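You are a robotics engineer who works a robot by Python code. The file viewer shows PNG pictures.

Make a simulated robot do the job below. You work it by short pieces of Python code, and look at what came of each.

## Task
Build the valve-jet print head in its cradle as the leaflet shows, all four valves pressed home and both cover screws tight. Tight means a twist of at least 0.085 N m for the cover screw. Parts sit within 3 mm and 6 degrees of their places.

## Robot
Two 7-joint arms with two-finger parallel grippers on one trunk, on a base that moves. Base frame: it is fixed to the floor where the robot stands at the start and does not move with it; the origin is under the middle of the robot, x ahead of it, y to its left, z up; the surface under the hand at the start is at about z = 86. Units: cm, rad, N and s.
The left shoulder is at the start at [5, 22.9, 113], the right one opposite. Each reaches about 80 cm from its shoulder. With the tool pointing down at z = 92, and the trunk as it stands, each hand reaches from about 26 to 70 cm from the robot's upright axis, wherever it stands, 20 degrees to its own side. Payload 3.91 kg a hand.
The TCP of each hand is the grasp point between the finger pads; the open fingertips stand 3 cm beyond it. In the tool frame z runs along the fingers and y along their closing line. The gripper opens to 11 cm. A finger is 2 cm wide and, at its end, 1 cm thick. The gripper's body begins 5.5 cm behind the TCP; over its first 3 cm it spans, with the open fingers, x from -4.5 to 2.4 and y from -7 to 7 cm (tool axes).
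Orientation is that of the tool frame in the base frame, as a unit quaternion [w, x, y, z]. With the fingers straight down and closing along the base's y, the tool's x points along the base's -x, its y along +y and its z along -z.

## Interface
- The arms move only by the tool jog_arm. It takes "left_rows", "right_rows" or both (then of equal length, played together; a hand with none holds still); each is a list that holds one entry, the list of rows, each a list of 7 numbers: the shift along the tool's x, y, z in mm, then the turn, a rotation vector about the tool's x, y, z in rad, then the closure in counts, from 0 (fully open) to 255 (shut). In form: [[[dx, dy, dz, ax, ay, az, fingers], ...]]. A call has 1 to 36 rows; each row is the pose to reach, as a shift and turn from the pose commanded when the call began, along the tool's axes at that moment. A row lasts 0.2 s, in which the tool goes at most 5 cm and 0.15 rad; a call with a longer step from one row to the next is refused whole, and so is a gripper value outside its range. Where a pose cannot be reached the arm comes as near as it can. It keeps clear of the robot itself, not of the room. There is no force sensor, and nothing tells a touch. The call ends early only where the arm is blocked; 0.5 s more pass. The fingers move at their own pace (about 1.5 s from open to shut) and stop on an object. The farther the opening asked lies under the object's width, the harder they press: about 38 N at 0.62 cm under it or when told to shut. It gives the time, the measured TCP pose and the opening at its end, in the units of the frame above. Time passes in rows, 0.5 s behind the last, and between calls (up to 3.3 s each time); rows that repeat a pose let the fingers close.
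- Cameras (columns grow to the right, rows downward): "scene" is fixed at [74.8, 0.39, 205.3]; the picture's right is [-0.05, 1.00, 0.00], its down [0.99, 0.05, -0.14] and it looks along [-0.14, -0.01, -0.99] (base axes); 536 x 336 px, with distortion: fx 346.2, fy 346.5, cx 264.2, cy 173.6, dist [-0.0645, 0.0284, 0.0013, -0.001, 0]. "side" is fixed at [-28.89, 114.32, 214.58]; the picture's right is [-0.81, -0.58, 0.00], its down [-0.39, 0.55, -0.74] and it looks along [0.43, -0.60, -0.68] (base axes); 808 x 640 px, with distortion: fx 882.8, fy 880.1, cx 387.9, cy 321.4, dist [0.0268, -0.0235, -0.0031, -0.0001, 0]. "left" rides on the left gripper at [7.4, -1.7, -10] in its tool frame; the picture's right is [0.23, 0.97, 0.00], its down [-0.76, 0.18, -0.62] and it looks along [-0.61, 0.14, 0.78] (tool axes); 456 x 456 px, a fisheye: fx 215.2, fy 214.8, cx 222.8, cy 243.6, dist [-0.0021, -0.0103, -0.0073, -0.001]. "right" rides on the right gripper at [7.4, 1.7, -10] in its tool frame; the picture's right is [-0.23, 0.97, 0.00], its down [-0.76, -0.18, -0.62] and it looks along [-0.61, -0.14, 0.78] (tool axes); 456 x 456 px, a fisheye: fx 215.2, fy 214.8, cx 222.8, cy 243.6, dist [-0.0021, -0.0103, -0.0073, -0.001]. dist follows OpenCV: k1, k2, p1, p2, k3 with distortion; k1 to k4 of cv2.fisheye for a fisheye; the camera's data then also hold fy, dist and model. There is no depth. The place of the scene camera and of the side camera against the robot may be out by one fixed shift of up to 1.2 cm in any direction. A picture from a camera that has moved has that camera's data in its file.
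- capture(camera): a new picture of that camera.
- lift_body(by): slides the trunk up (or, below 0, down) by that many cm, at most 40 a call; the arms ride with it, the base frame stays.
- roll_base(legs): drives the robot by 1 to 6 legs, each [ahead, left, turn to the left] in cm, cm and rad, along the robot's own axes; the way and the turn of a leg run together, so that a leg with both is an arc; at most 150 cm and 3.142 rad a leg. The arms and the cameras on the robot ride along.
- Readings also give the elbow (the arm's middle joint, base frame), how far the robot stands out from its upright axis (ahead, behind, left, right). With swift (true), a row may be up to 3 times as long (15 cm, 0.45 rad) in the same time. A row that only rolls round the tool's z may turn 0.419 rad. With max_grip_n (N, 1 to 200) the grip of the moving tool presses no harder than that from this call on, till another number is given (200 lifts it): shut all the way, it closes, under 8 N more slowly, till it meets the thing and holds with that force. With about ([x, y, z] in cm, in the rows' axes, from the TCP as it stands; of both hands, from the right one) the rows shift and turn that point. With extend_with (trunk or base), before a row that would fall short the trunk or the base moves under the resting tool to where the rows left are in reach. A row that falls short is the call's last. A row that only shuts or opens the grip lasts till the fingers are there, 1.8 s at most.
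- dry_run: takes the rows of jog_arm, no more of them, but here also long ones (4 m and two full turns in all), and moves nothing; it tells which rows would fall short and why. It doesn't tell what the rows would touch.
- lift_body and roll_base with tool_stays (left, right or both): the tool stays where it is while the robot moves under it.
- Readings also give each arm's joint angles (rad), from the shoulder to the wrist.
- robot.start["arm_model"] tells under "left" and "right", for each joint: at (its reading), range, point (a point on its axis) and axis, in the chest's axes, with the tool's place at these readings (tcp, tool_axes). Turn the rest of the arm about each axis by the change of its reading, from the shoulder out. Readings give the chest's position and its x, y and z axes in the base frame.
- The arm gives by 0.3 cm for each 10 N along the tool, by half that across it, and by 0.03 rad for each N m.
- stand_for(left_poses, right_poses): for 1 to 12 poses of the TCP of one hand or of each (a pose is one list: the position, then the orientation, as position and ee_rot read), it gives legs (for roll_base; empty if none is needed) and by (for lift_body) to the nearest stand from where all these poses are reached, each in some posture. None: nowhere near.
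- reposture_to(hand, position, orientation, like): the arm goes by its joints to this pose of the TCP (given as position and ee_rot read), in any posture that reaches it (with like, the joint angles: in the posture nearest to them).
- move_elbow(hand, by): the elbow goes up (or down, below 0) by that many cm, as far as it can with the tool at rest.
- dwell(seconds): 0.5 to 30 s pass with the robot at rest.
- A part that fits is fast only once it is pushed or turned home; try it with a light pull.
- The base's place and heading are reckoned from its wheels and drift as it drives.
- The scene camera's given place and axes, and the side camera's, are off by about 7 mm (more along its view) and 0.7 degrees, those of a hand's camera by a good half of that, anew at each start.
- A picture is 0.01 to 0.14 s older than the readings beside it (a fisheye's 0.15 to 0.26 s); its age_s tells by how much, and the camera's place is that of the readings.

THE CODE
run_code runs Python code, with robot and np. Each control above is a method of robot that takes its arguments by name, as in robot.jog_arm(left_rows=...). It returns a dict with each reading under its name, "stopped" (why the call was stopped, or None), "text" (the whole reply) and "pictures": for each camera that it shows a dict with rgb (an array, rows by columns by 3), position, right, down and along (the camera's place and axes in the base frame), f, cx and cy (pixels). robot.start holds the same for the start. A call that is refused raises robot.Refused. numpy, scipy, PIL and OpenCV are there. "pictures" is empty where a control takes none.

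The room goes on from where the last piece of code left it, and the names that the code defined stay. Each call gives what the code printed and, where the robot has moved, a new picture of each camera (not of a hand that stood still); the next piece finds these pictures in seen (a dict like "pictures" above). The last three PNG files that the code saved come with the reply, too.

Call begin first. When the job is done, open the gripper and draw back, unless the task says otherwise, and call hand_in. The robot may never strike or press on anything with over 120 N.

Request:
begin()

```text
The code runs in /workdir/runs/start0.
t: 0.0
left_position: [47.74, 19.26, 113.55]
left_ee_rot: [0.0, -0.001, 1.0, 0.0]
left_finger_gap: 11.01
left_joint angles: [1.798, 0.639, -1.272, 1.51, -1.398, 2.011, -2.203]
left_elbow: [30.16, 39.94, 119.33]
right_position: [37.9, -17.35, 117.02]
right_ee_rot: [0.0, 0.0, 1.0, 0.0]
right_finger_gap: 11.0
right_joint angles: [1.943, 0.728, -1.265, 1.826, -1.126, 2.011, -1.899]
right_elbow: [27.35, -42.12, 122.55]
trunk travel left (down, up): [-35.0, 15.3]
robot x, y, heading: [0.45, 0.1, 0.002]
stands out: [52.6, 29.5, 46.9, 48.9]
chest position: [0.05, -0.03, 113.08]
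chest axes: [[1.0, 0.0, 0.0], [0.0, 1.0, 0.0], [0.0, 0.0, 1.0]]
at 0 s; pictures: scene, right, left, side
```

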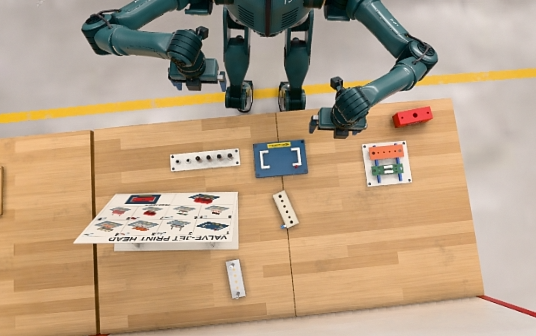

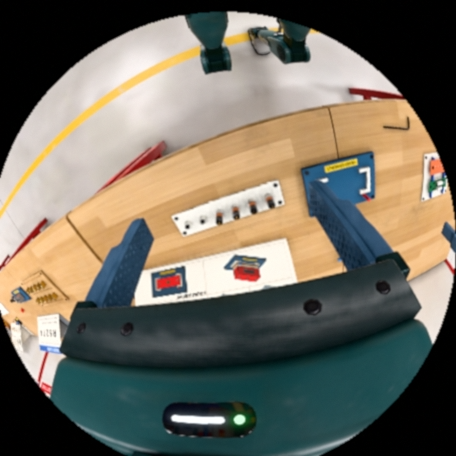

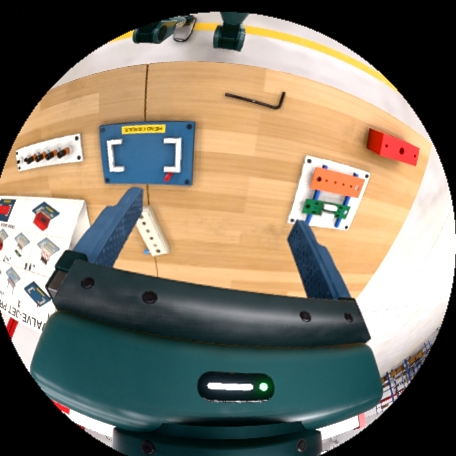

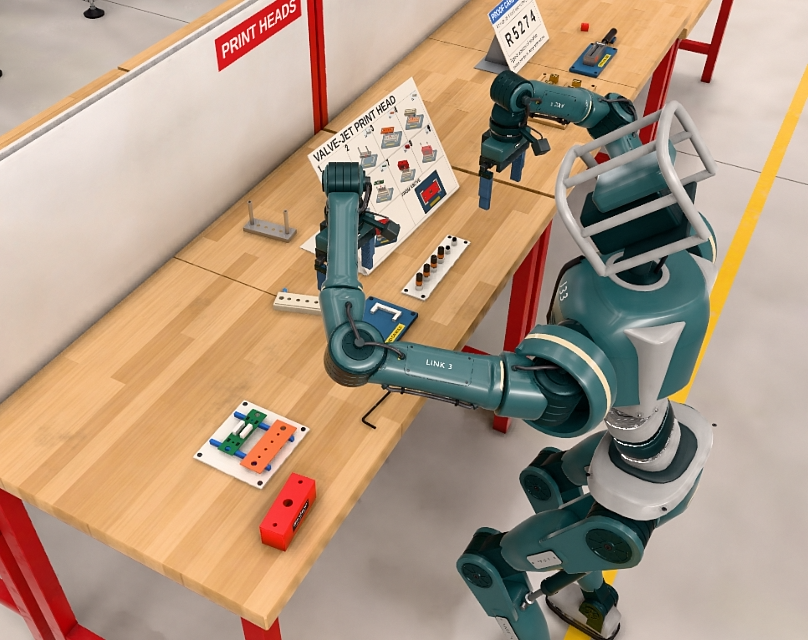

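```python
import cv2, os
from PIL import Image
s=robot.start
print(s.keys())
for k,v in s.items():
    if k not in ('pictures','text'): print(k,v)
for c,p in s['pictures'].items():
    print(c,{k:(v if k!='rgb' else v.shape) for k,v in p.items()})
def save(img,name,scale=1,box=None):
    if box is not None:
        x0,y0,x1,y1=box; img=img[y0:y1,x0:x1]
    if scale!=1: img=cv2.resize(img,None,fx=scale,fy=scale,interpolation=cv2.INTER_CUBIC)
    Image.fromarray(img).save(name)
save(s['pictures']['scene']['rgb'],'a.png',4,(60,90,450,310))
save(s['pictures']['side']['rgb'],'b.png',5,(290,60,490,310))
print(os.getcwd(),os.listdir('.'))
```

```text
dict_keys(['stopped', 'text', 't', 'left_position', 'left_ee_rot', 'left_finger_gap', 'left_joint angles', 'left_elbow', 'right_position', 'right_ee_rot', 'right_finger_gap', 'right_joint angles', 'right_elbow', 'trunk travel left (down, up)', 'robot x, y, heading', 'stands out', 'chest position', 'chest axes', 'pictures', 'arm_model'])
stopped None
t 0.0
left_position [47.74, 19.26, 113.55]
left_ee_rot [0.0, -0.001, 1.0, 0.0]
left_finger_gap 11.01
left_joint angles [1.798, 0.639, -1.272, 1.51, -1.398, 2.011, -2.203]
left_elbow [30.16, 39.94, 119.33]
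right_position [37.9, -17.35, 117.02]
right_ee_rot [0.0, 0.0, 1.0, 0.0]
right_finger_gap 11.0
right_joint angles [1.943, 0.728, -1.265, 1.826, -1.126, 2.011, -1.899]
right_elbow [27.35, -42.12, 122.55]
trunk travel left (down, up) [-35.0, 15.3]
robot x, y, heading [0.45, 0.1, 0.002]
stands out [52.6, 29.5, 46.9, 48.9]
chest position [0.05, -0.03, 113.08]
chest axes [[1.0, 0.0, 0.0], [0.0, 1.0, 0.0], [0.0, 0.0, 1.0]]
arm_model {'left': {'at': [1.79839, 0.63827, -1.27217, 1.50884, -1.39818, 2.00992, -2.20295], 'range': [[-1.15192, 2.96706], [-0.40143, 2.56563], [-2.56563, 2.56563], [0.03491, 2.51327], [-2.86234, 2.86234], [-2.00713, 2.00713], [-3.00197, 3.00197]], 'point': [[5.0, 16.46, 0.0], [5.0, 22.9, 0.0], [12.28, 28.44, 1.69], [30.23, 39.83, 6.45], [36.88, 34.12, 10.84], [47.81, 19.24, 19.52], [47.81, 19.24, 14.02]], 'axis': [[0.0, -1.0, 0.0], [-0.2256, 0.0, 0.9742], [-0.7824, -0.5958, -0.1812], [0.3864, -0.2363, -0.8916], [-0.5358, 0.7293, -0.4255], [0.8059, 0.592, -0.0002], [0.0, 0.0004, 1.0]], 'slides': [False, False, False, False, False, False, False], 'tcp': [47.81, 19.23, 0.52], 'tool_axes': [[-1.0, -0.0014, 0.0], [-0.0014, 1.0, -0.0004], [0.0, -0.0004, -1.0]]}, 'right': {'at': [1.94185, 0.72763, -1.26519, 1.82474, -1.12504, 2.00992, -1.89909], 'range': [[-1.15192, 2.96706], [-0.40143, 2.56563], [-2.56563, 2.56563], [0.03491, 2.51327], [-2.86234, 2.86234], [-2.00713, 2.00713], [-3.00197, 3.00197]], 'point': [[5.0, -16.46, 0.0], [5.0, -22.9, 0.0], [11.47, -29.09, 2.52], [27.54, -42.09, 9.41], [31.93, -34.8, 14.28], [37.88, -17.33, 22.97], [37.88, -17.33, 17.47]], 'axis': [[0.0, -1.0, 0.0], [0.3625, 0.0, -0.932], [0.6959, -0.6651, 0.2707], [-0.5322, -0.2247, 0.8162], [0.2917, 0.8564, 0.4259], [-0.9466, 0.3225, -0.0002], [0.0005, 0.0007, -1.0]], 'slides': [False, False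, False, False, False, False, False], 'tcp': [37.89, -17.32, 3.97], 'tool_axes': [[-1.0, 0.0001, -0.0005], [0.0001, 1.0, 0.0007], [0.0005, 0.0007, -1.0]]}}
scene {'position': array([ 74.8 ,   0.39, 205.3 ]), 'right': array([-0.0524,  0.9986,  0.    ]), 'down': array([ 0.9888,  0.0519, -0.1397]), 'along': array([-0.1395, -0.0073, -0.9902]), 'f': 346.2, 'cx': 264.2, 'cy': 173.6, 'fy': 346.5, 'dist': array([-0.0645,  0.0284,  0.0013, -0.001 ,  0.    ]), 'model': 'radial', 'age_s': 0.105, 'rgb': (336, 536, 3)}
right {'position': array([ 30.47, -15.76, 126.98]), 'right': array([2.276e-01, 9.737e-01, 9.000e-04]), 'down': array([ 0.7607, -0.1784,  0.6242]), 'along': array([ 0.608 , -0.1414, -0.7813]), 'f': 215.2, 'cx': 222.8, 'cy': 243.6, 'fy': 214.8, 'dist': array([-0.0021, -0.0103, -0.0073, -0.001 ]), 'model': 'fisheye', 'age_s': 0.228, 'rgb': (456, 456, 3)}
left {'position': array([ 40.42,  17.51, 123.47]), 'right': array([-2.279e-01,  9.737e-01,  1.000e-04]), 'down': array([0.7621, 0.1782, 0.6225]), 'along': array([ 0.6061,  0.1419, -0.7826]), 'f': 215.2, 'cx': 222.8, 'cy': 243.6, 'fy': 214.8, 'dist': array([-0.0021, -0.0103, -0.0073, -0.001 ]), 'model': 'fisheye', 'age_s': 0.185, 'rgb': (456, 456, 3)}
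side {'position': array([-28.89, 114.32, 214.58]), 'right': array([-0.8141, -0.5807,  0.    ]), 'down': array([-0.3922,  0.5498, -0.7375]), 'along': array([ 0.4282, -0.6004, -0.6754]), 'f': 882.8, 'cx': 387.9, 'cy': 321.4, 'fy': 880.1, 'dist': array([ 0.0268, -0.0235, -0.0031, -0.0001,  0.    ]), 'model': 'radial', 'age_s': 0.115, 'rgb': (640, 808, 3)}
/workdir/runs/start0 ['now.json', '.link', '.new', 'a.png', '.mark', '.shown', 'printed.txt', 'pics', 'b.png']
at 0 s; pictures: a.png, b.png
```

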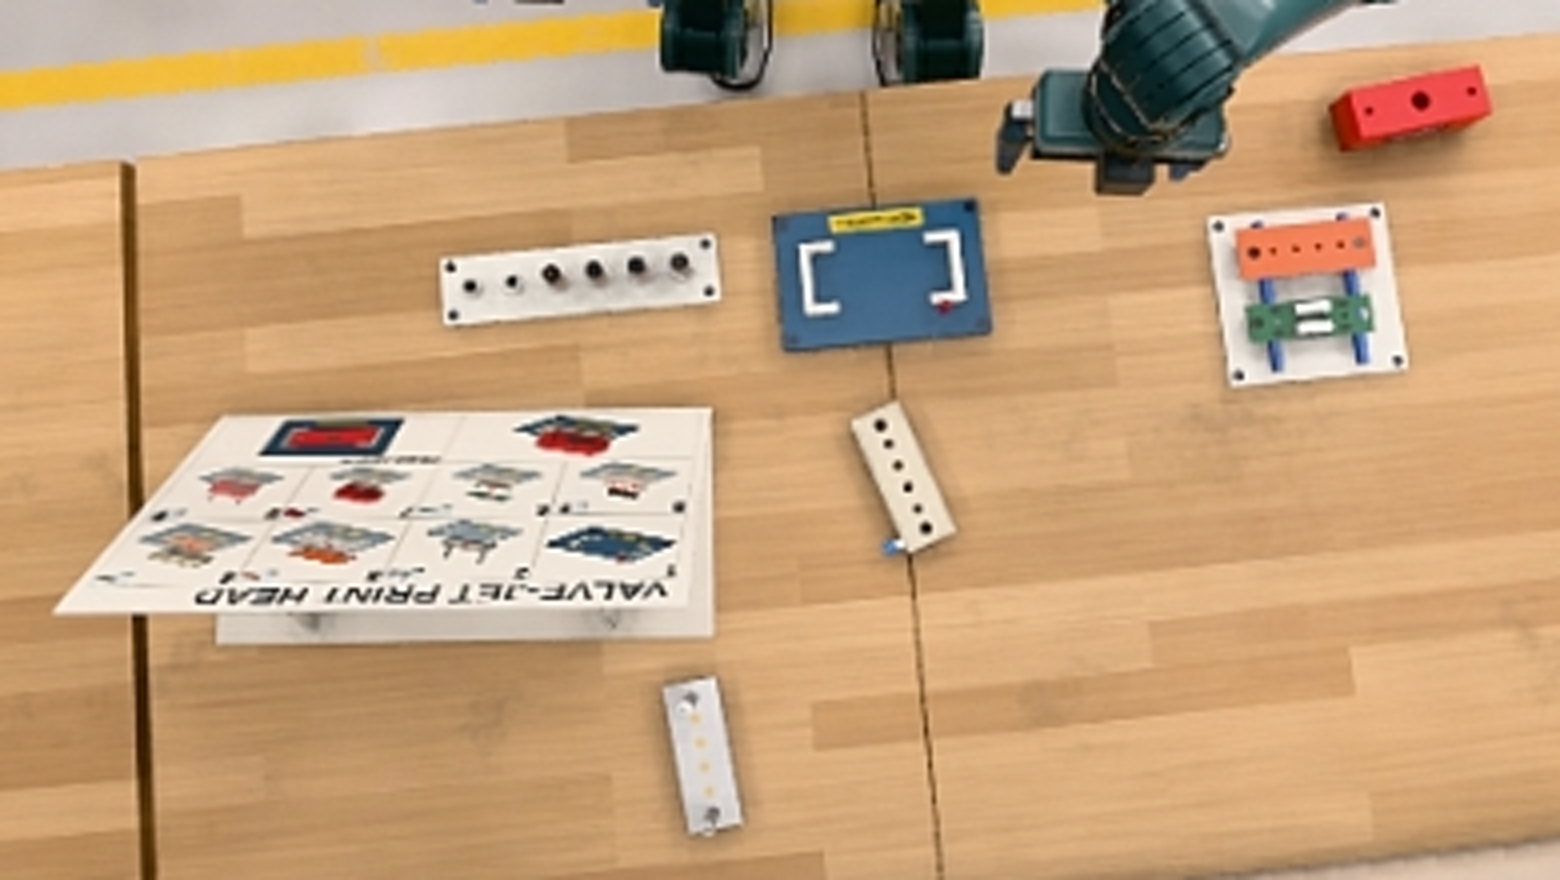

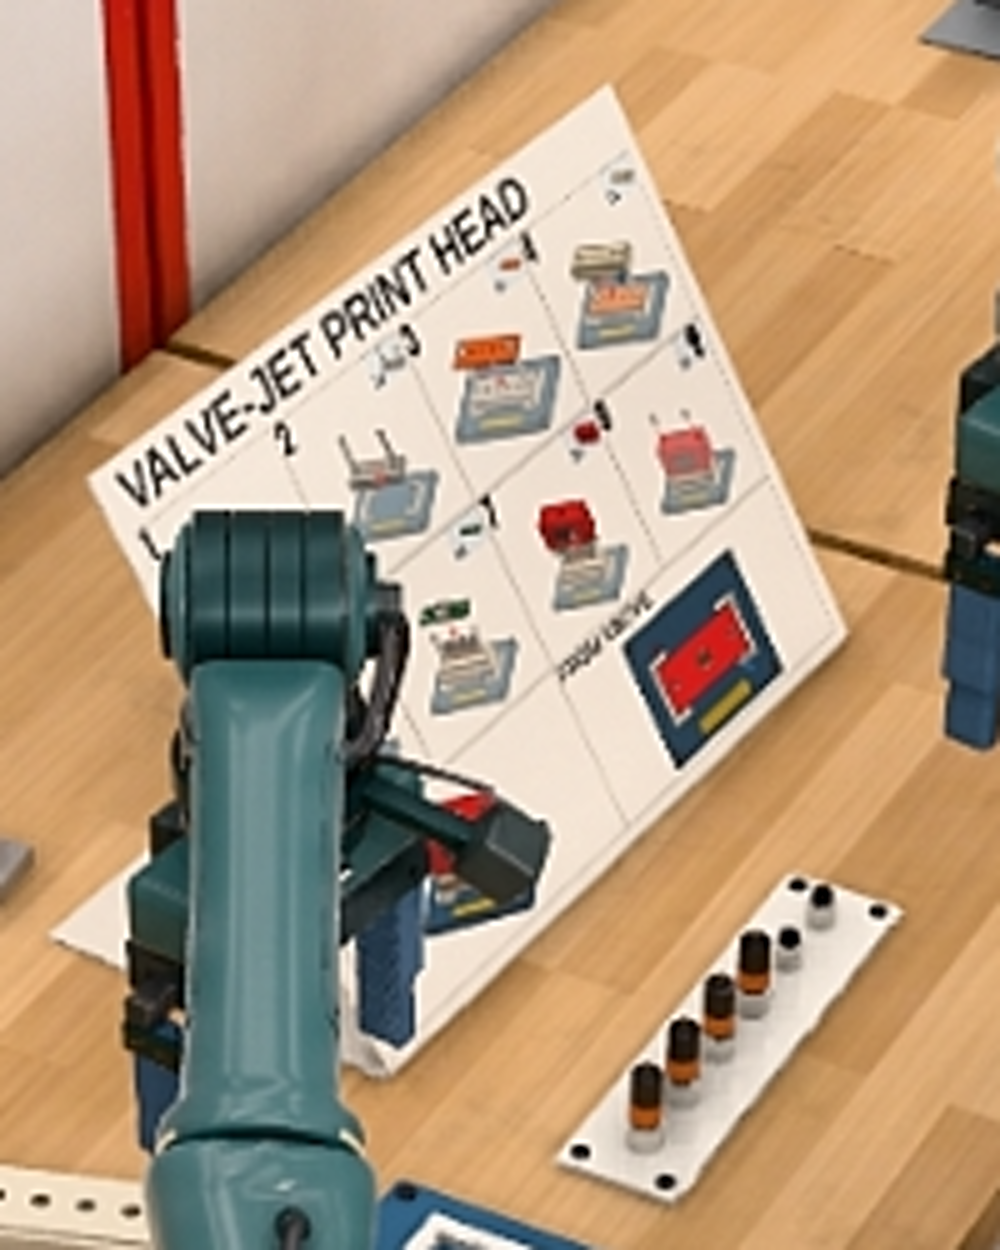

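```python
lib = r'''
import numpy as np, cv2
from PIL import Image
from scipy.spatial.transform import Rotation as Rot, Slerp
np.set_printoptions(precision=3,suppress=True,linewidth=160)
def q2R(q): return Rot.from_quat([q[1],q[2],q[3],q[0]]).as_matrix()
def R2q(R):
    x,y,z,w=Rot.from_matrix(R).as_quat(); return [float(w),float(x),float(y),float(z)]
def camR(p):
    M=np.array([p['right'],p['down'],p['along']],float).T
    u,s_,vt=np.linalg.svd(M); return u@vt
def Kof(p): return np.array([[p['f'],0,p['cx']],[0,p['fy'],p['cy']],[0,0,1.]])
def proj_c(p,Xc):
    Xc=np.atleast_2d(Xc); d=p['dist']
    if p['model']=='fisheye':
        r=np.hypot(Xc[:,0],Xc[:,1])+1e-12; th=np.arctan2(r,Xc[:,2])
        t2=th*th; td=th*(1+t2*(d[0]+t2*(d[1]+t2*(d[2]+t2*d[3]))))
        return np.c_[p['f']*td*Xc[:,0]/r+p['cx'],p['fy']*td*Xc[:,1]/r+p['cy']]
    x=Xc[:,0]/Xc[:,2];y=Xc[:,1]/Xc[:,2];r2=x*x+y*y
    k=1+r2*(d[0]+r2*(d[1]+r2*d[4]))
    xd=x*k+2*d[2]*x*y+d[3]*(r2+2*x*x); yd=y*k+d[2]*(r2+2*y*y)+2*d[3]*x*y
    return np.c_[p['f']*xd+p['cx'],p['fy']*yd+p['cy']]
def proj(p,X):
    return proj_c(p,(np.atleast_2d(np.array(X,float))-p['position'])@camR(p))
def ray_c(p,uv):
    uv=np.atleast_2d(np.array(uv,float)); d=p['dist']
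    if p['model']=='fisheye':
        x=(uv[:,0]-p['cx'])/p['f'];y=(uv[:,1]-p['cy'])/p['fy'];td=np.hypot(x,y)+1e-12
        th=td.copy()
        for i in range(30):
            t2=th*th; th=td/(1+t2*(d[0]+t2*(d[1]+t2*(d[2]+t2*d[3]))))
        return np.c_[np.sin(th)*x/td,np.sin(th)*y/td,np.cos(th)]
    n=cv2.undistortPoints(uv.reshape(-1,1,2),Kof(p),np.array(d)).reshape(-1,2)
    v=np.c_[n,np.ones(len(n))]; return v/np.linalg.norm(v,axis=1)[:,None]
def ray(p,uv): return ray_c(p,uv)@camR(p).T
def onz(p,uv,z):
    r=ray(p,uv); t=(z-p['position'][2])/r[:,2]; return p['position']+r*t[:,None]
def tri(obs):
    A=np.zeros((3,3));b=np.zeros(3);L=[]
    for p,uv in obs:
        r=ray(p,uv)[0]; M=np.eye(3)-np.outer(r,r); A+=M; b+=M@p['position']; L.append((M,p['position']))
    X=np.linalg.solve(A,b); return X,[float(np.linalg.norm(M@(X-c))) for M,c in L]
def save(img,name,scale=1,box=None):
    if box is not None:
        x0,y0,x1,y1=box; img=img[max(y0,0):y1,max(x0,0):x1]
    if scale!=1: img=cv2.resize(img,None,fx=scale,fy=scale,interpolation=cv2.INTER_CUBIC)
    Image.fromarray(img).save(name)
def plane_view(p,O,U,V,w,h,ppc):
    # picture of the plane O+u*U+v*V ; u in [-w/2,w/2] to the right, v in [-h/2,h/2] downward
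    W=int(w*ppc);H=int(h*ppc)
    uu,vv=np.meshgrid((np.arange(W)-W/2)/ppc,(np.arange(H)-H/2)/ppc)
    X=np.array(O,float)+uu.reshape(-1,1)*np.array(U,float)+vv.reshape(-1,1)*np.array(V,float)
    m=proj(p,X).reshape(H,W,2).astype(np.float32)
    return cv2.remap(p['rgb'],m[...,0],m[...,1],cv2.INTER_CUBIC)
def top(p,cx,cy,z,w=16,h=10,ppc=60,grid=True):
    # seen from the robot: up = +x, right = -y
    im=plane_view(p,[cx,cy,z],[0,-1,0],[-1,0,0],w,h,ppc).copy()
    H,W=im.shape[:2]
    if grid:
        for y in range(int(np.ceil(cy-w/2)),int(cy+w/2)+1):
            u=int(round(W/2-(y-cy)*ppc)); cv2.line(im,(u,0),(u,8),(0,0,255),1)
            if ppc>=35 or y%2==0: cv2.putText(im,str(y),(u-8,22),0,0.4,(0,0,255),1)
            for x in range(int(np.ceil(cx-h/2)),int(cx+h/2)+1):
                v=int(round(H/2-(x-cx)*ppc)); cv2.circle(im,(u,v),1,(0,255,255),-1)
        for x in range(int(np.ceil(cx-h/2)),int(cx+h/2)+1):
            v=int(round(H/2-(x-cx)*ppc)); cv2.line(im,(0,v),(8,v),(0,0,255),1)
            if ppc>=35 or x%2==0: cv2.putText(im,str(x),(10,v+4),0,0.4,(0,0,255),1)
    return im
def pin(p,X,fov=50,n=800,up=(0,0,1)):
    # pinhole re-view toward the point X
    a=np.array(X,float)-p['position']; D=np.linalg.norm(a); a/=D
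    r=np.cross(a,up); r/=np.linalg.norm(r); d=np.cross(a,r)
    w=2*D*np.tan(np.radians(fov/2)); return plane_view(p,X,r,d,w,w,n/w)
R0=np.array([[-1,0,0],[0,1,0],[0,0,-1.]])
def Rz(a): return Rot.from_euler('z',a,degrees=True).as_matrix()
def Ry(a): return Rot.from_euler('y',a,degrees=True).as_matrix()
def Rx(a): return Rot.from_euler('x',a,degrees=True).as_matrix()
def Rd(yaw=0,pitch=0): return Rz(yaw)@Ry(-pitch)@R0   # pitch>0: fingers swing ahead
'''
open('lib.py','w').write(lib); exec(lib)
P0=robot.start['pictures']
sc=P0['scene'];sd=P0['side']
def a2(u,v): return (60+(u+.5)/4-.5,90+(v+.5)/4-.5)
def b2(u,v): return (290+(u+.5)/5-.5,60+(v+.5)/5-.5)
print('leaf top right',tri([(sc,a2(55,613)),(sd,b2(611,87))]))
print('leaf top left',tri([(sc,a2(712,608)),(sd,b2(88,478))]))
print('leaf bot right',tri([(sc,a2(222,417)),(sd,b2(848,635))]))
print('leaf bot left',tri([(sc,a2(712,408)),(sd,b2(385,1075))]))
print('rack corner',tri([(sc,a2(706,243)),(sd,b2(665,1182))]))
print('rack corner',tri([(sc,a2(450,267)),(sd,b2(877,911))]))
for n,uv in dict(cradle=(882,273),manifold=(903,476),nozzle=(703,755),gasket=(1306,247),board=(1310,318),cover=(1415,110),v1=(680,263),v4=(552,273),s1=(512,281),s2=(470,286)).items():
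    print(n,onz(sc,a2(*uv),87))
save(top(sc,60,0,86,120,60,12),'a.png')
```

```text
leaf top right (array([ 82.559, -50.786, 112.733]), [0.712331437807676, 0.7123314378076989])
leaf top left (array([ 79.448,  -6.777, 114.304]), [0.8426834504208389, 0.842683450420839])
leaf bot right (array([ 67.613, -52.143,  86.243]), [0.2987420410926505, 0.2987420410926205])
leaf bot left (array([64.943, -9.147, 87.1  ]), [0.13788586971951167, 0.1378858697195365])
rack corner (array([ 50.582, -10.586,  86.883]), [0.16028594242214514, 0.16028594242215455])
rack corner (array([ 53.667, -33.008,  86.578]), [0.0074678844977545, 0.00746788449774267])
cradle [[52.336  4.754 87.   ]]
manifold [[69.77   7.349 87.   ]]
nozzle [[93.737 -8.205 87.   ]]
gasket [[47.997 41.902 87.   ]]
board [[54.293 42.257 87.   ]]
cover [[34.9  51.86 87.  ]]
v1 [[ 52.372 -12.831  87.   ]]
v4 [[ 53.825 -23.911  87.   ]]
s1 [[ 54.708 -27.345  87.   ]]
s2 [[ 55.335 -30.978  87.   ]]
at 0 s; pictures: a.png
```

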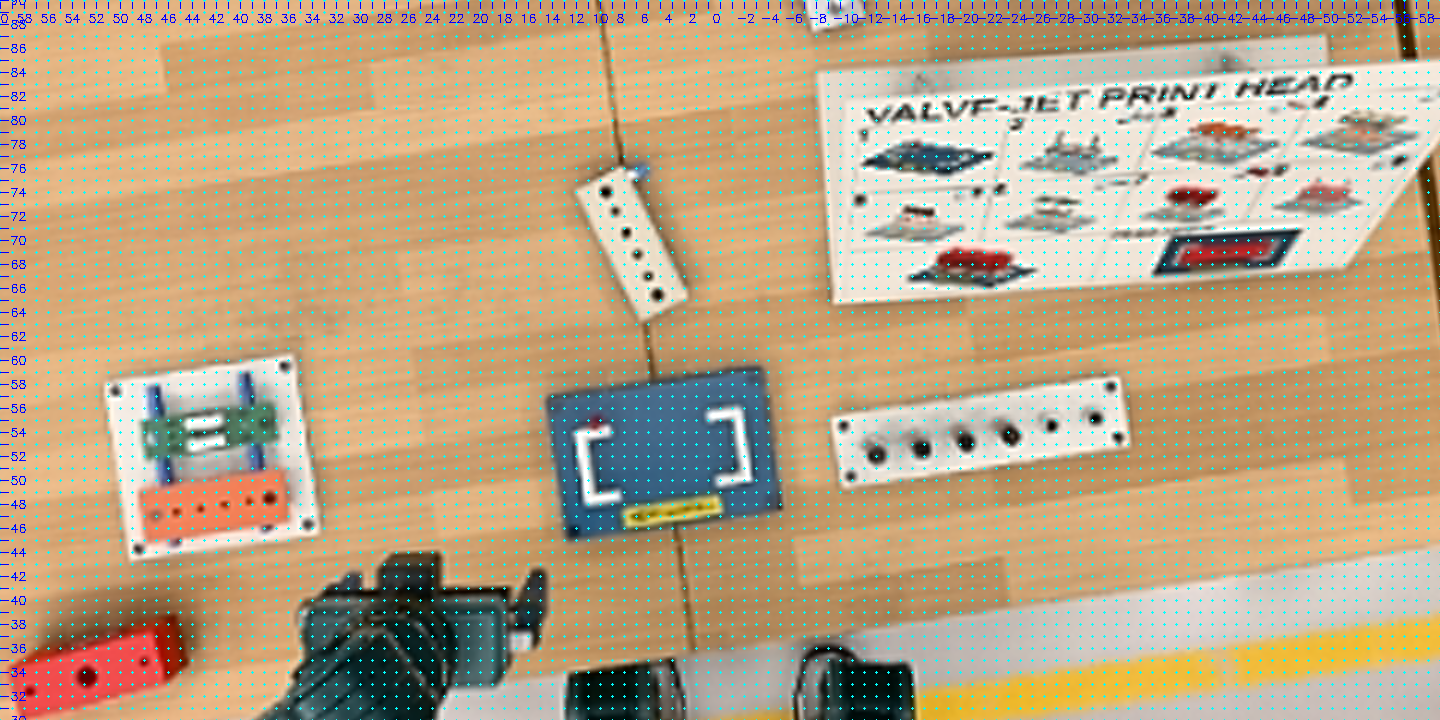

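```python
lib2=r'''
def upd(r):
    global last
    last=r
    for h in ('left','right'):
        if h+'_position' in r: M[h]=(np.array(r[h+'_position'],float),q2R(r[h+'_ee_rot']))
    return r
def sync(h=None):
    for k in ([h] if h else ['left','right']): C[k]=(M[k][0].copy(),M[k][1].copy())
def stat(h):
    e=M[h][0]-C[h][0]; er=Rot.from_matrix(M[h][1]@C[h][1].T).as_rotvec()
    print(h,'t',last['t'],'meas',M[h][0],'err',e,'rot err deg',np.degrees(er),'gap',last[h+'_finger_gap'],'stop',last['stopped'])
def mkrows(h,poses):
    p0,Rc=C[h]; rows=[]
    for p,R,g in poses:
        rows.append([float(v) for v in list(Rc.T@(p-p0)*10)+list(Rot.from_matrix(Rc.T@R).as_rotvec())]+[float(g)])
    return rows
def interp(p0,Ra,p,R,g,v=3.0,w=0.12,nmin=1):
    rv=Rot.from_matrix(Ra.T@R).as_rotvec()
    n=max(nmin,int(np.ceil(np.linalg.norm(p-p0)/v-1e-9)),int(np.ceil(np.linalg.norm(rv)/w-1e-9)))
    return [(p0+(p-p0)*i/n,Ra@Rot.from_rotvec(rv*i/n).as_matrix(),g) for i in range(1,n+1)]
def play(h,poses,quiet=False,**kw):
    while poses:
        ch=poses[:36]; poses=poses[36:]
        r=upd(robot.jog_arm(**{h+'_rows':[mkrows(h,ch)]},**kw))
        G[h]=ch[-1][2]
        C[h]=(ch[-1][0].copy(),ch[-1][1].copy())
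        if r['stopped']:
            print('STOPPED',r['text']); sync(h); raise RuntimeError('stopped')
    if not quiet: stat(h)
    return r
def go(h,p=None,R=None,g=None,v=3.0,w=0.12,hold=0,d=None,quiet=False,**kw):
    p0,Ra=C[h]
    p=p0.copy() if p is None else np.array(p,float)
    if d is not None: p=p+np.array(d,float)
    R=Ra if R is None else R; g=G[h] if g is None else g
    ps=interp(p0,Ra,p,R,g,v,w); ps+=[ps[-1]]*hold
    return play(h,ps,quiet,**kw)
def dry(h,way):
    r=robot.dry_run(**{h+'_rows':[mkrows(h,[(np.array(p,float),R,G[h]) for p,R in way])]}); print(r['text']); return r
def cnt(w): return float(np.clip(255*(1-w/11.0),0,255))
def cap(c,name=None):
    r=robot.capture(camera=c); p=dict(r['pictures'][c])
    if 'left_position' in r: upd(r)
    if c in M: p['tp'],p['tR']=M[c][0].copy(),M[c][1].copy(); p['cp'],p['cR']=C[c][0].copy(),C[c][1].copy()
    p['cam']=c
    if name: PIC[name]=p
    return p
CAMP={'left':np.array([7.4,-1.7,-10]),'right':np.array([7.4,1.7,-10])}
'''
open('lib2.py','w').write(lib2); exec(lib2)
M={};C={};G={'left':0,'right':0};PIC={}
upd(robot.start);sync()
C['left']=(C['left'][0],R0.copy());C['right']=(C['right'][0],R0.copy())
LO=np.array([73.6,-29.7,100.1]);LU=np.array([0.066,-0.998,0]);LV=np.array([-0.485,-0.03,-0.874]);LN=np.cross(LV,LU)
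print(LN)
R=Rd(3,45)
camp=LO+LN*27
p=camp-R@CAMP['right'];print(p)
dry('right',[(p,R)])
```

```text
[-0.872 -0.058  0.486]
[ 62.425 -32.311 111.384]
every row is in reach
at 0 s; pictures: scene, side
```

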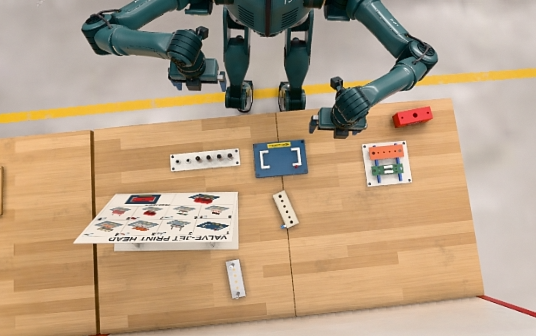

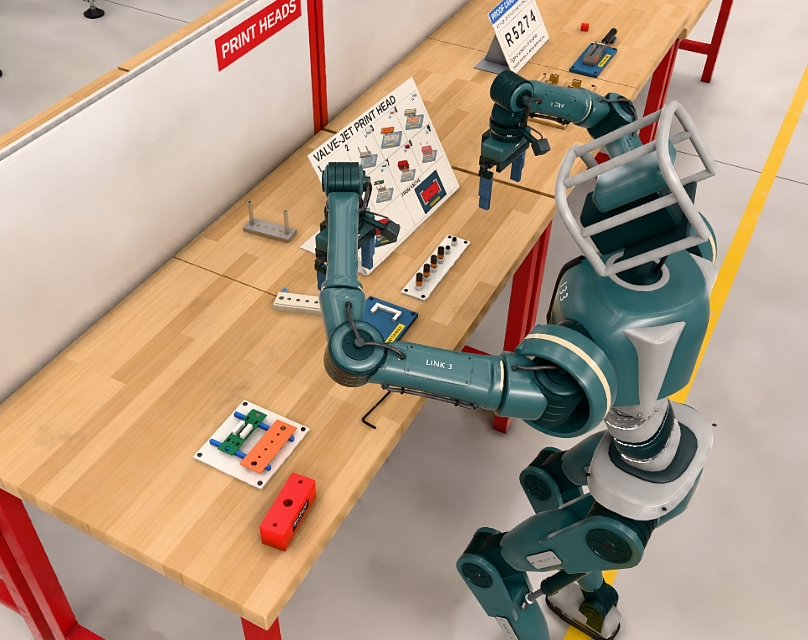

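```python
go('right',p,R)
pc=cap('right','leaf0')
save(plane_view(pc,LO,LU,LV,50,36,28),'a.png')
```

```text
right t 2.5 meas [ 62.46 -32.41 111.38] err [ 0.035 -0.099 -0.004] rot err deg [ 0.004  0.078 -0.021] gap 11.0 stop None
at 2 s; pictures: scene, right, side, a.png
```

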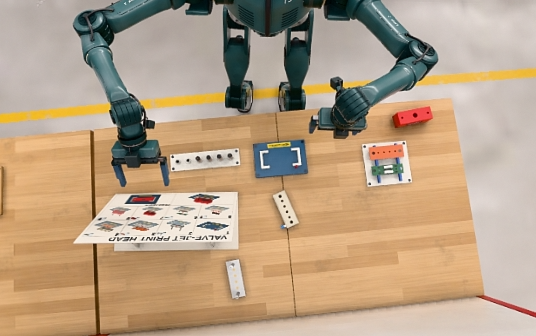

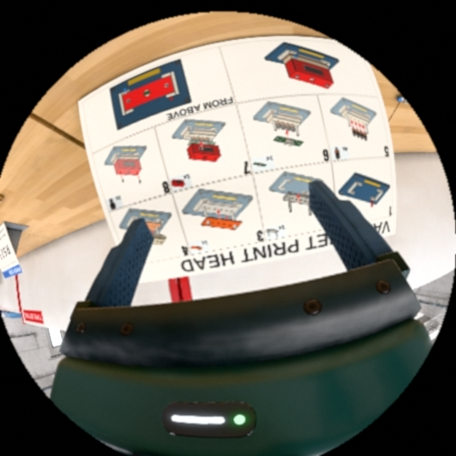

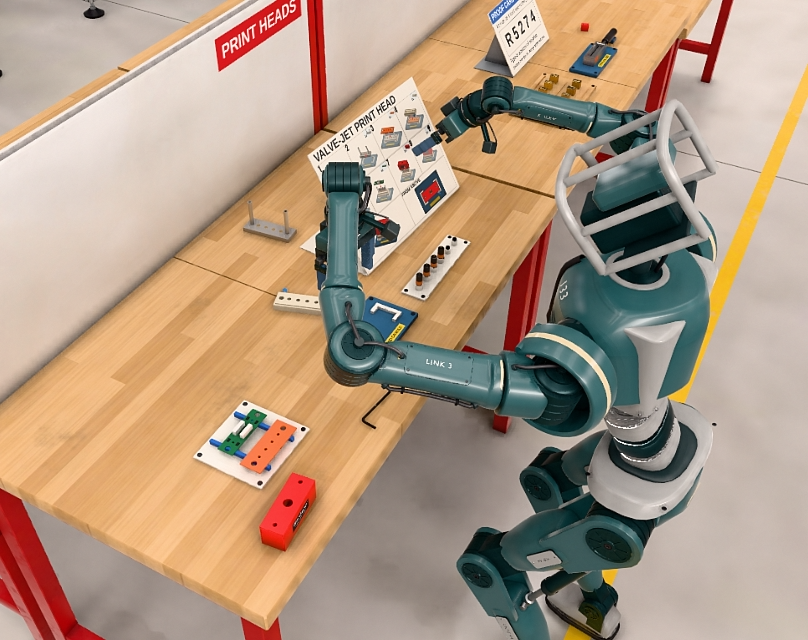

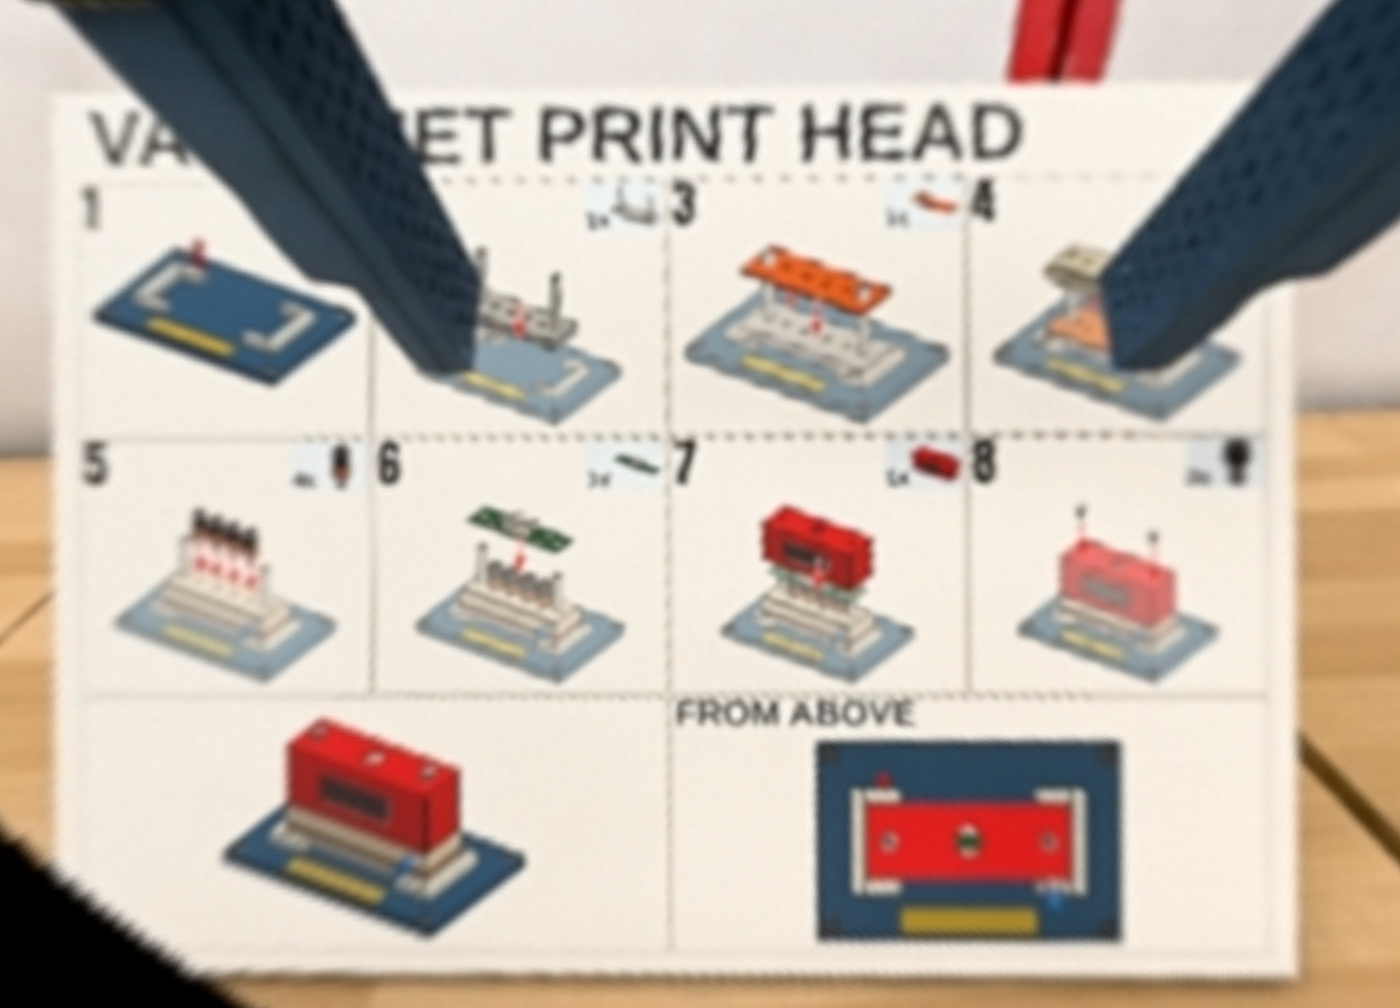

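```python
def lookleaf(u,v,D,pitch,name):
    R=Rd(3.8,pitch); camp=LO+LU*u+LV*v+LN*D
    p=camp-R@CAMP['right']
    tips=[(p+R@np.array([a,b,3])-LO)@LN for a in(-1,1) for b in (-6.5,6.5)]
    print('tip clearance',min(tips),'cam',camp)
    go('right',p,R,quiet=True)
    return cap('right',name)
ims=[]
for i,u in enumerate([14.9,4.3,-6.4,-16.9]):
    pc=lookleaf(u,-5,18,58,'lf1_%d'%i)
    ims.append(plane_view(pc,LO+LU*u+LV*-6.9,LU,LV,13,12,55))
ims=ims[::-1]
save(np.vstack([np.hstack(ims[:2]),np.hstack(ims[2:])]),'a.png')
```

```text
tip clearance 4.590000249600861 cam [ 61.308 -45.459 113.218]
tip clearance 4.590000249600863 cam [ 60.608 -34.88  113.218]
tip clearance 4.59000024960086 cam [ 59.902 -24.201 113.218]
tip clearance 4.590000249600858 cam [ 59.209 -13.722 113.218]
at 8 s; pictures: scene, right, side, a.png
```

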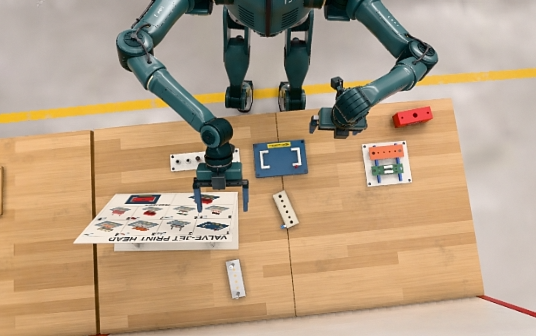

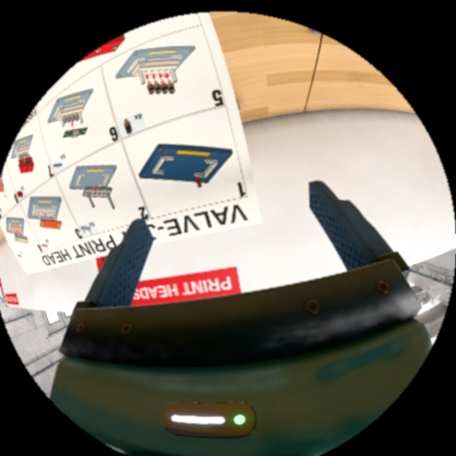

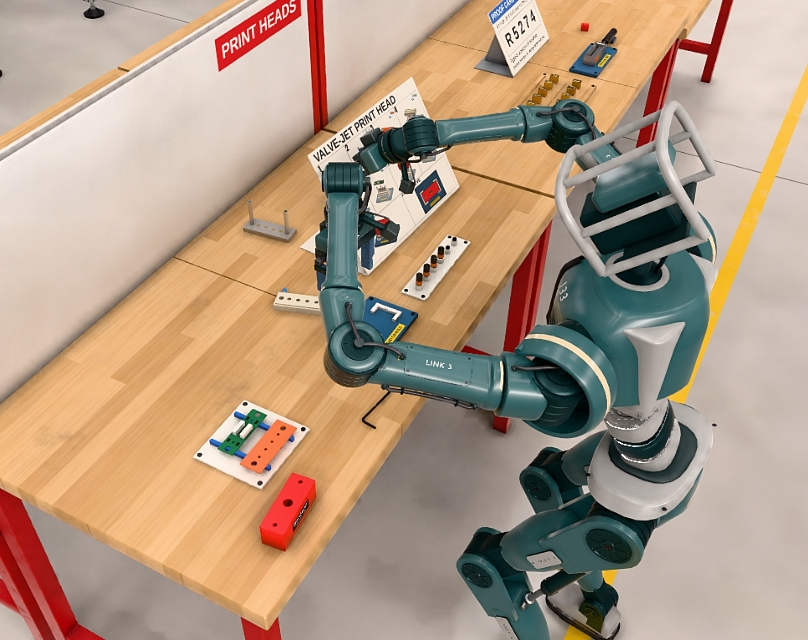

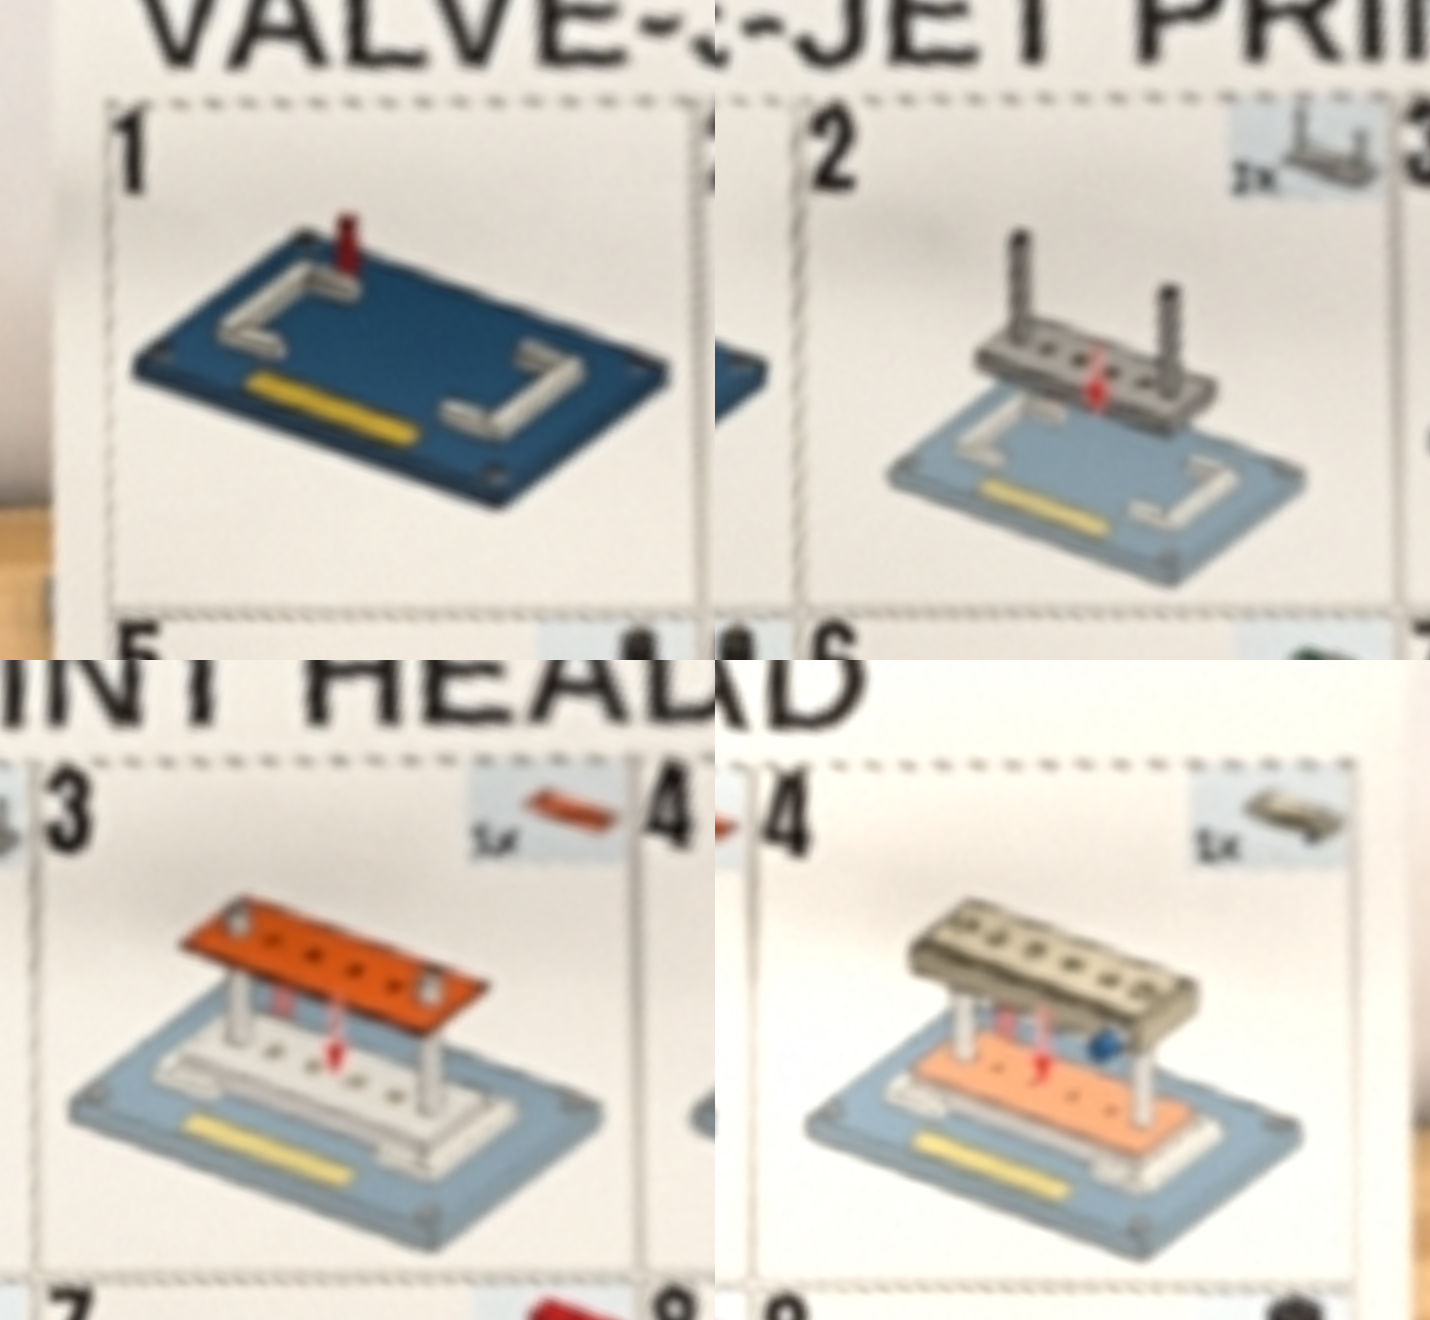

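```python
ims=[];ims2=[]
for i,u in enumerate([-16.9,-6.4,4.3,14.9]):
    pc=lookleaf(u,3.5,17.5,58,'lf2_%d'%i)
    ims.append(plane_view(pc,LO+LU*u+LV*2.2,LU,LV,13,12,55))
save(np.vstack([np.hstack(ims[:2]),np.hstack(ims[2:])]),'a.png')
a=plane_view(PIC['lf2_1'],LO+LU*-11.6+LV*11.6,LU,LV,14,11,55)
b=plane_view(PIC['lf2_3'],LO+LU*9.6+LV*11.6,LU,LV,14,11,55)
save(np.hstack([a,b]),'b.png')
```

```text
tip clearance 4.089821891870852 cam [ 55.523 -13.948 105.546]
tip clearance 4.089821891870854 cam [ 56.216 -24.427 105.546]
tip clearance 4.089821891870859 cam [ 56.922 -35.106 105.546]
tip clearance 4.089821891870855 cam [ 57.621 -45.685 105.546]
at 13 s; pictures: scene, right, side, a.png, b.png
```

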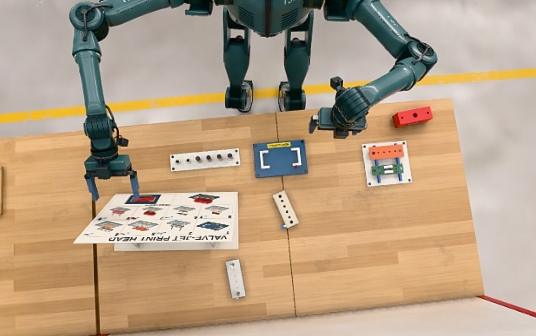

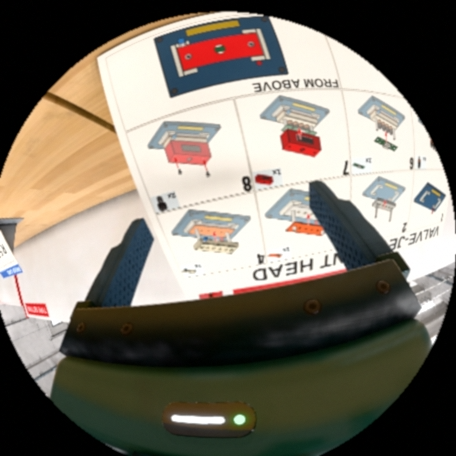

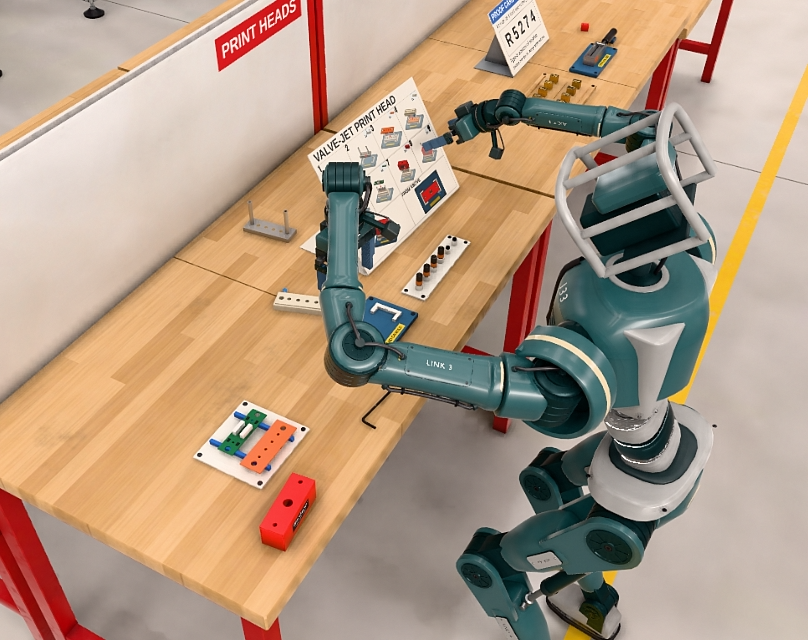

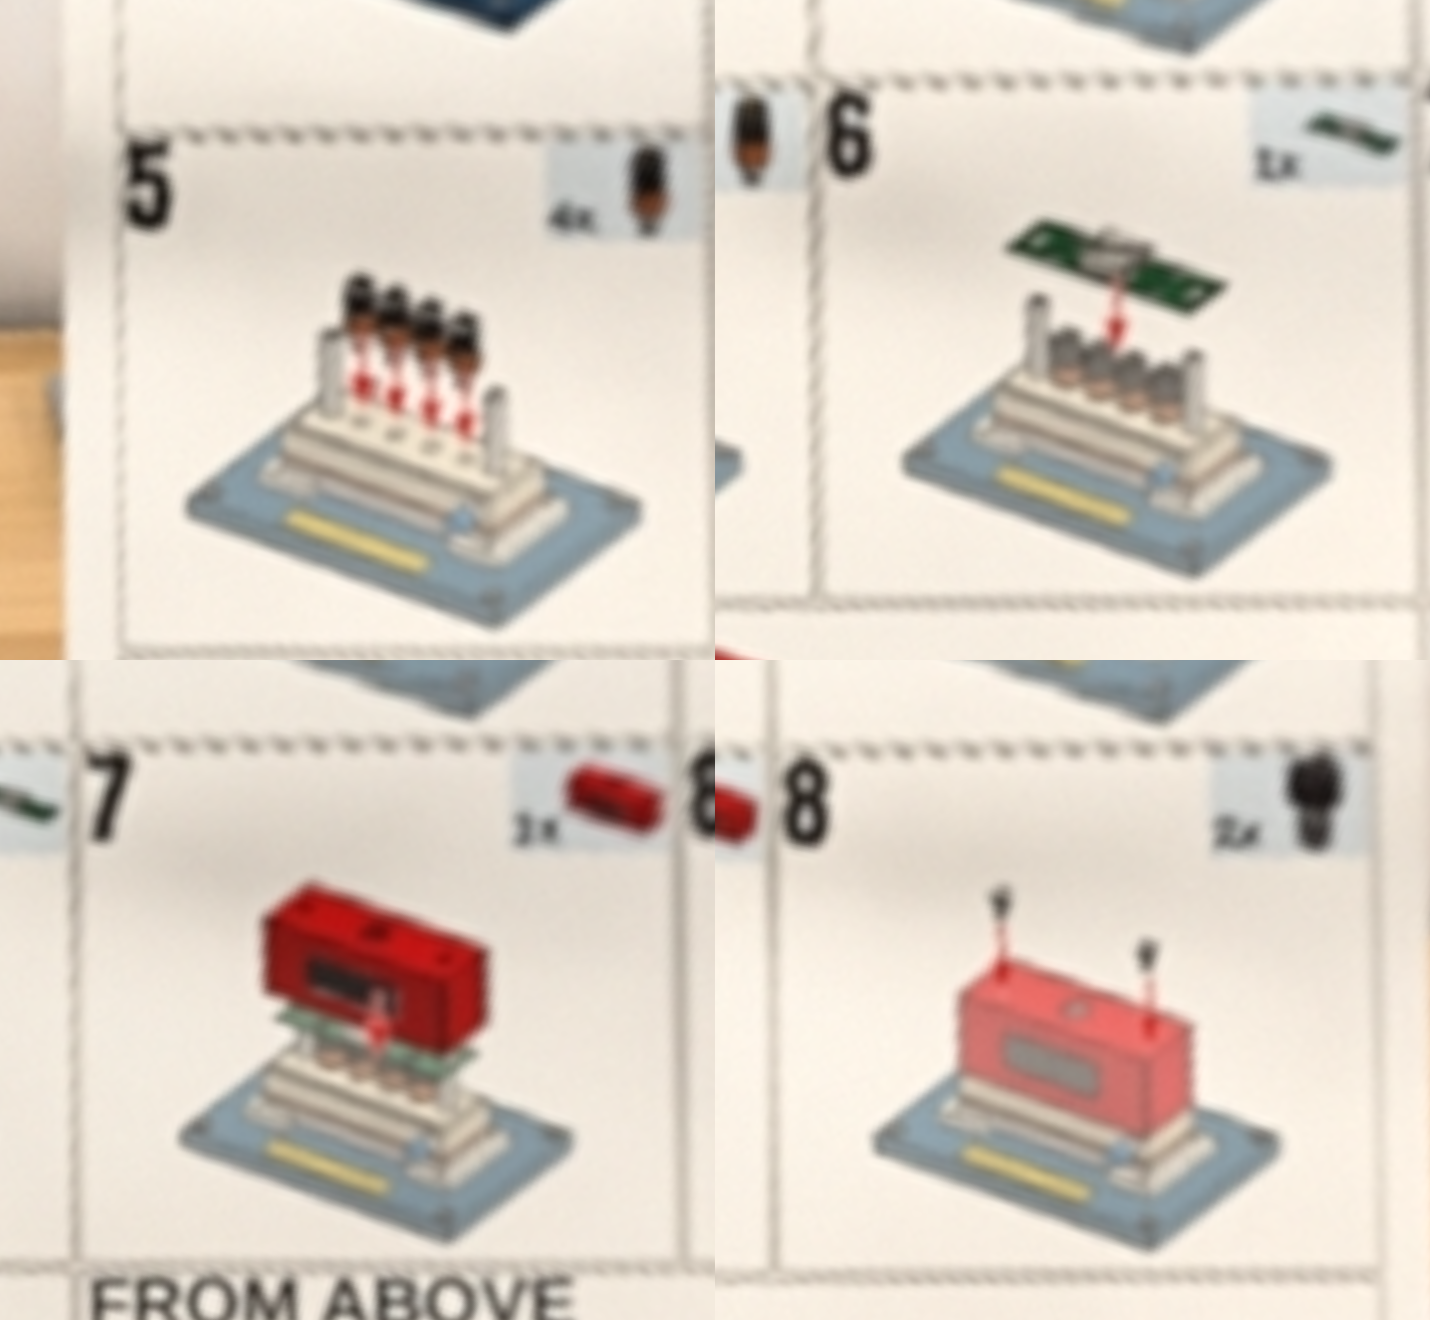

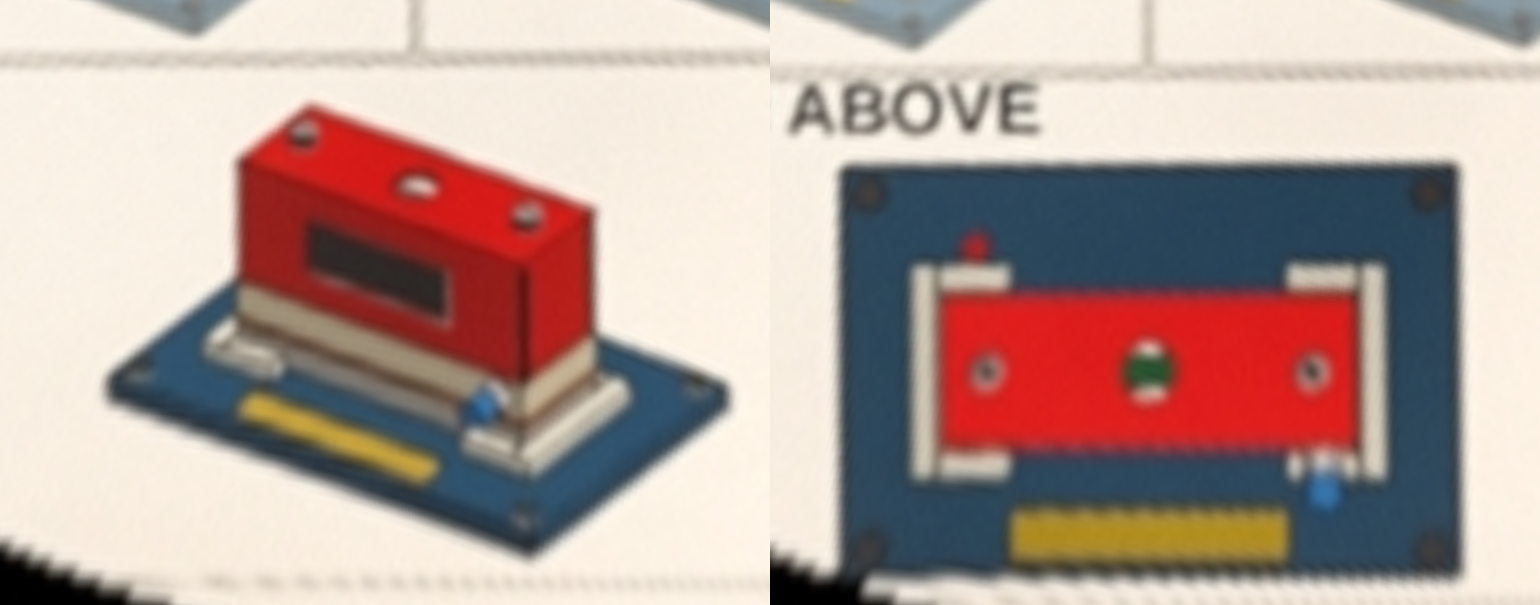

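```python
go('right',[55,-30,112],Rd(8,20))
go('right',[54,-21,101],Rd(8,0))
pc=cap('right','rack0')
save(top(pc,53.5,-21.5,86.6,28,12,50),'a.png')
go('left',[55,7,99],Rd(8,0))
pl=cap('left','cr0')
save(top(pl,52.3,4.7,87,24,16,55),'b.png')
```

```text
right t 14.6 meas [ 51.46 -25.35 112.31] err [-3.54  4.65  0.31] rot err deg [ 0.04   4.101 -0.599] gap 11.0 stop None
right t 16.1 meas [ 49.84 -16.54 101.37] err [-4.16  4.46  0.37] rot err deg [-0.386  3.881 -0.768] gap 11.0 stop None
left t 18.0 meas [55.14  6.92 98.88] err [ 0.14 -0.08 -0.12] rot err deg [0.    0.    0.147] gap 11.01 stop None
at 18 s; pictures: scene, right, left, side, a.png, b.png
```

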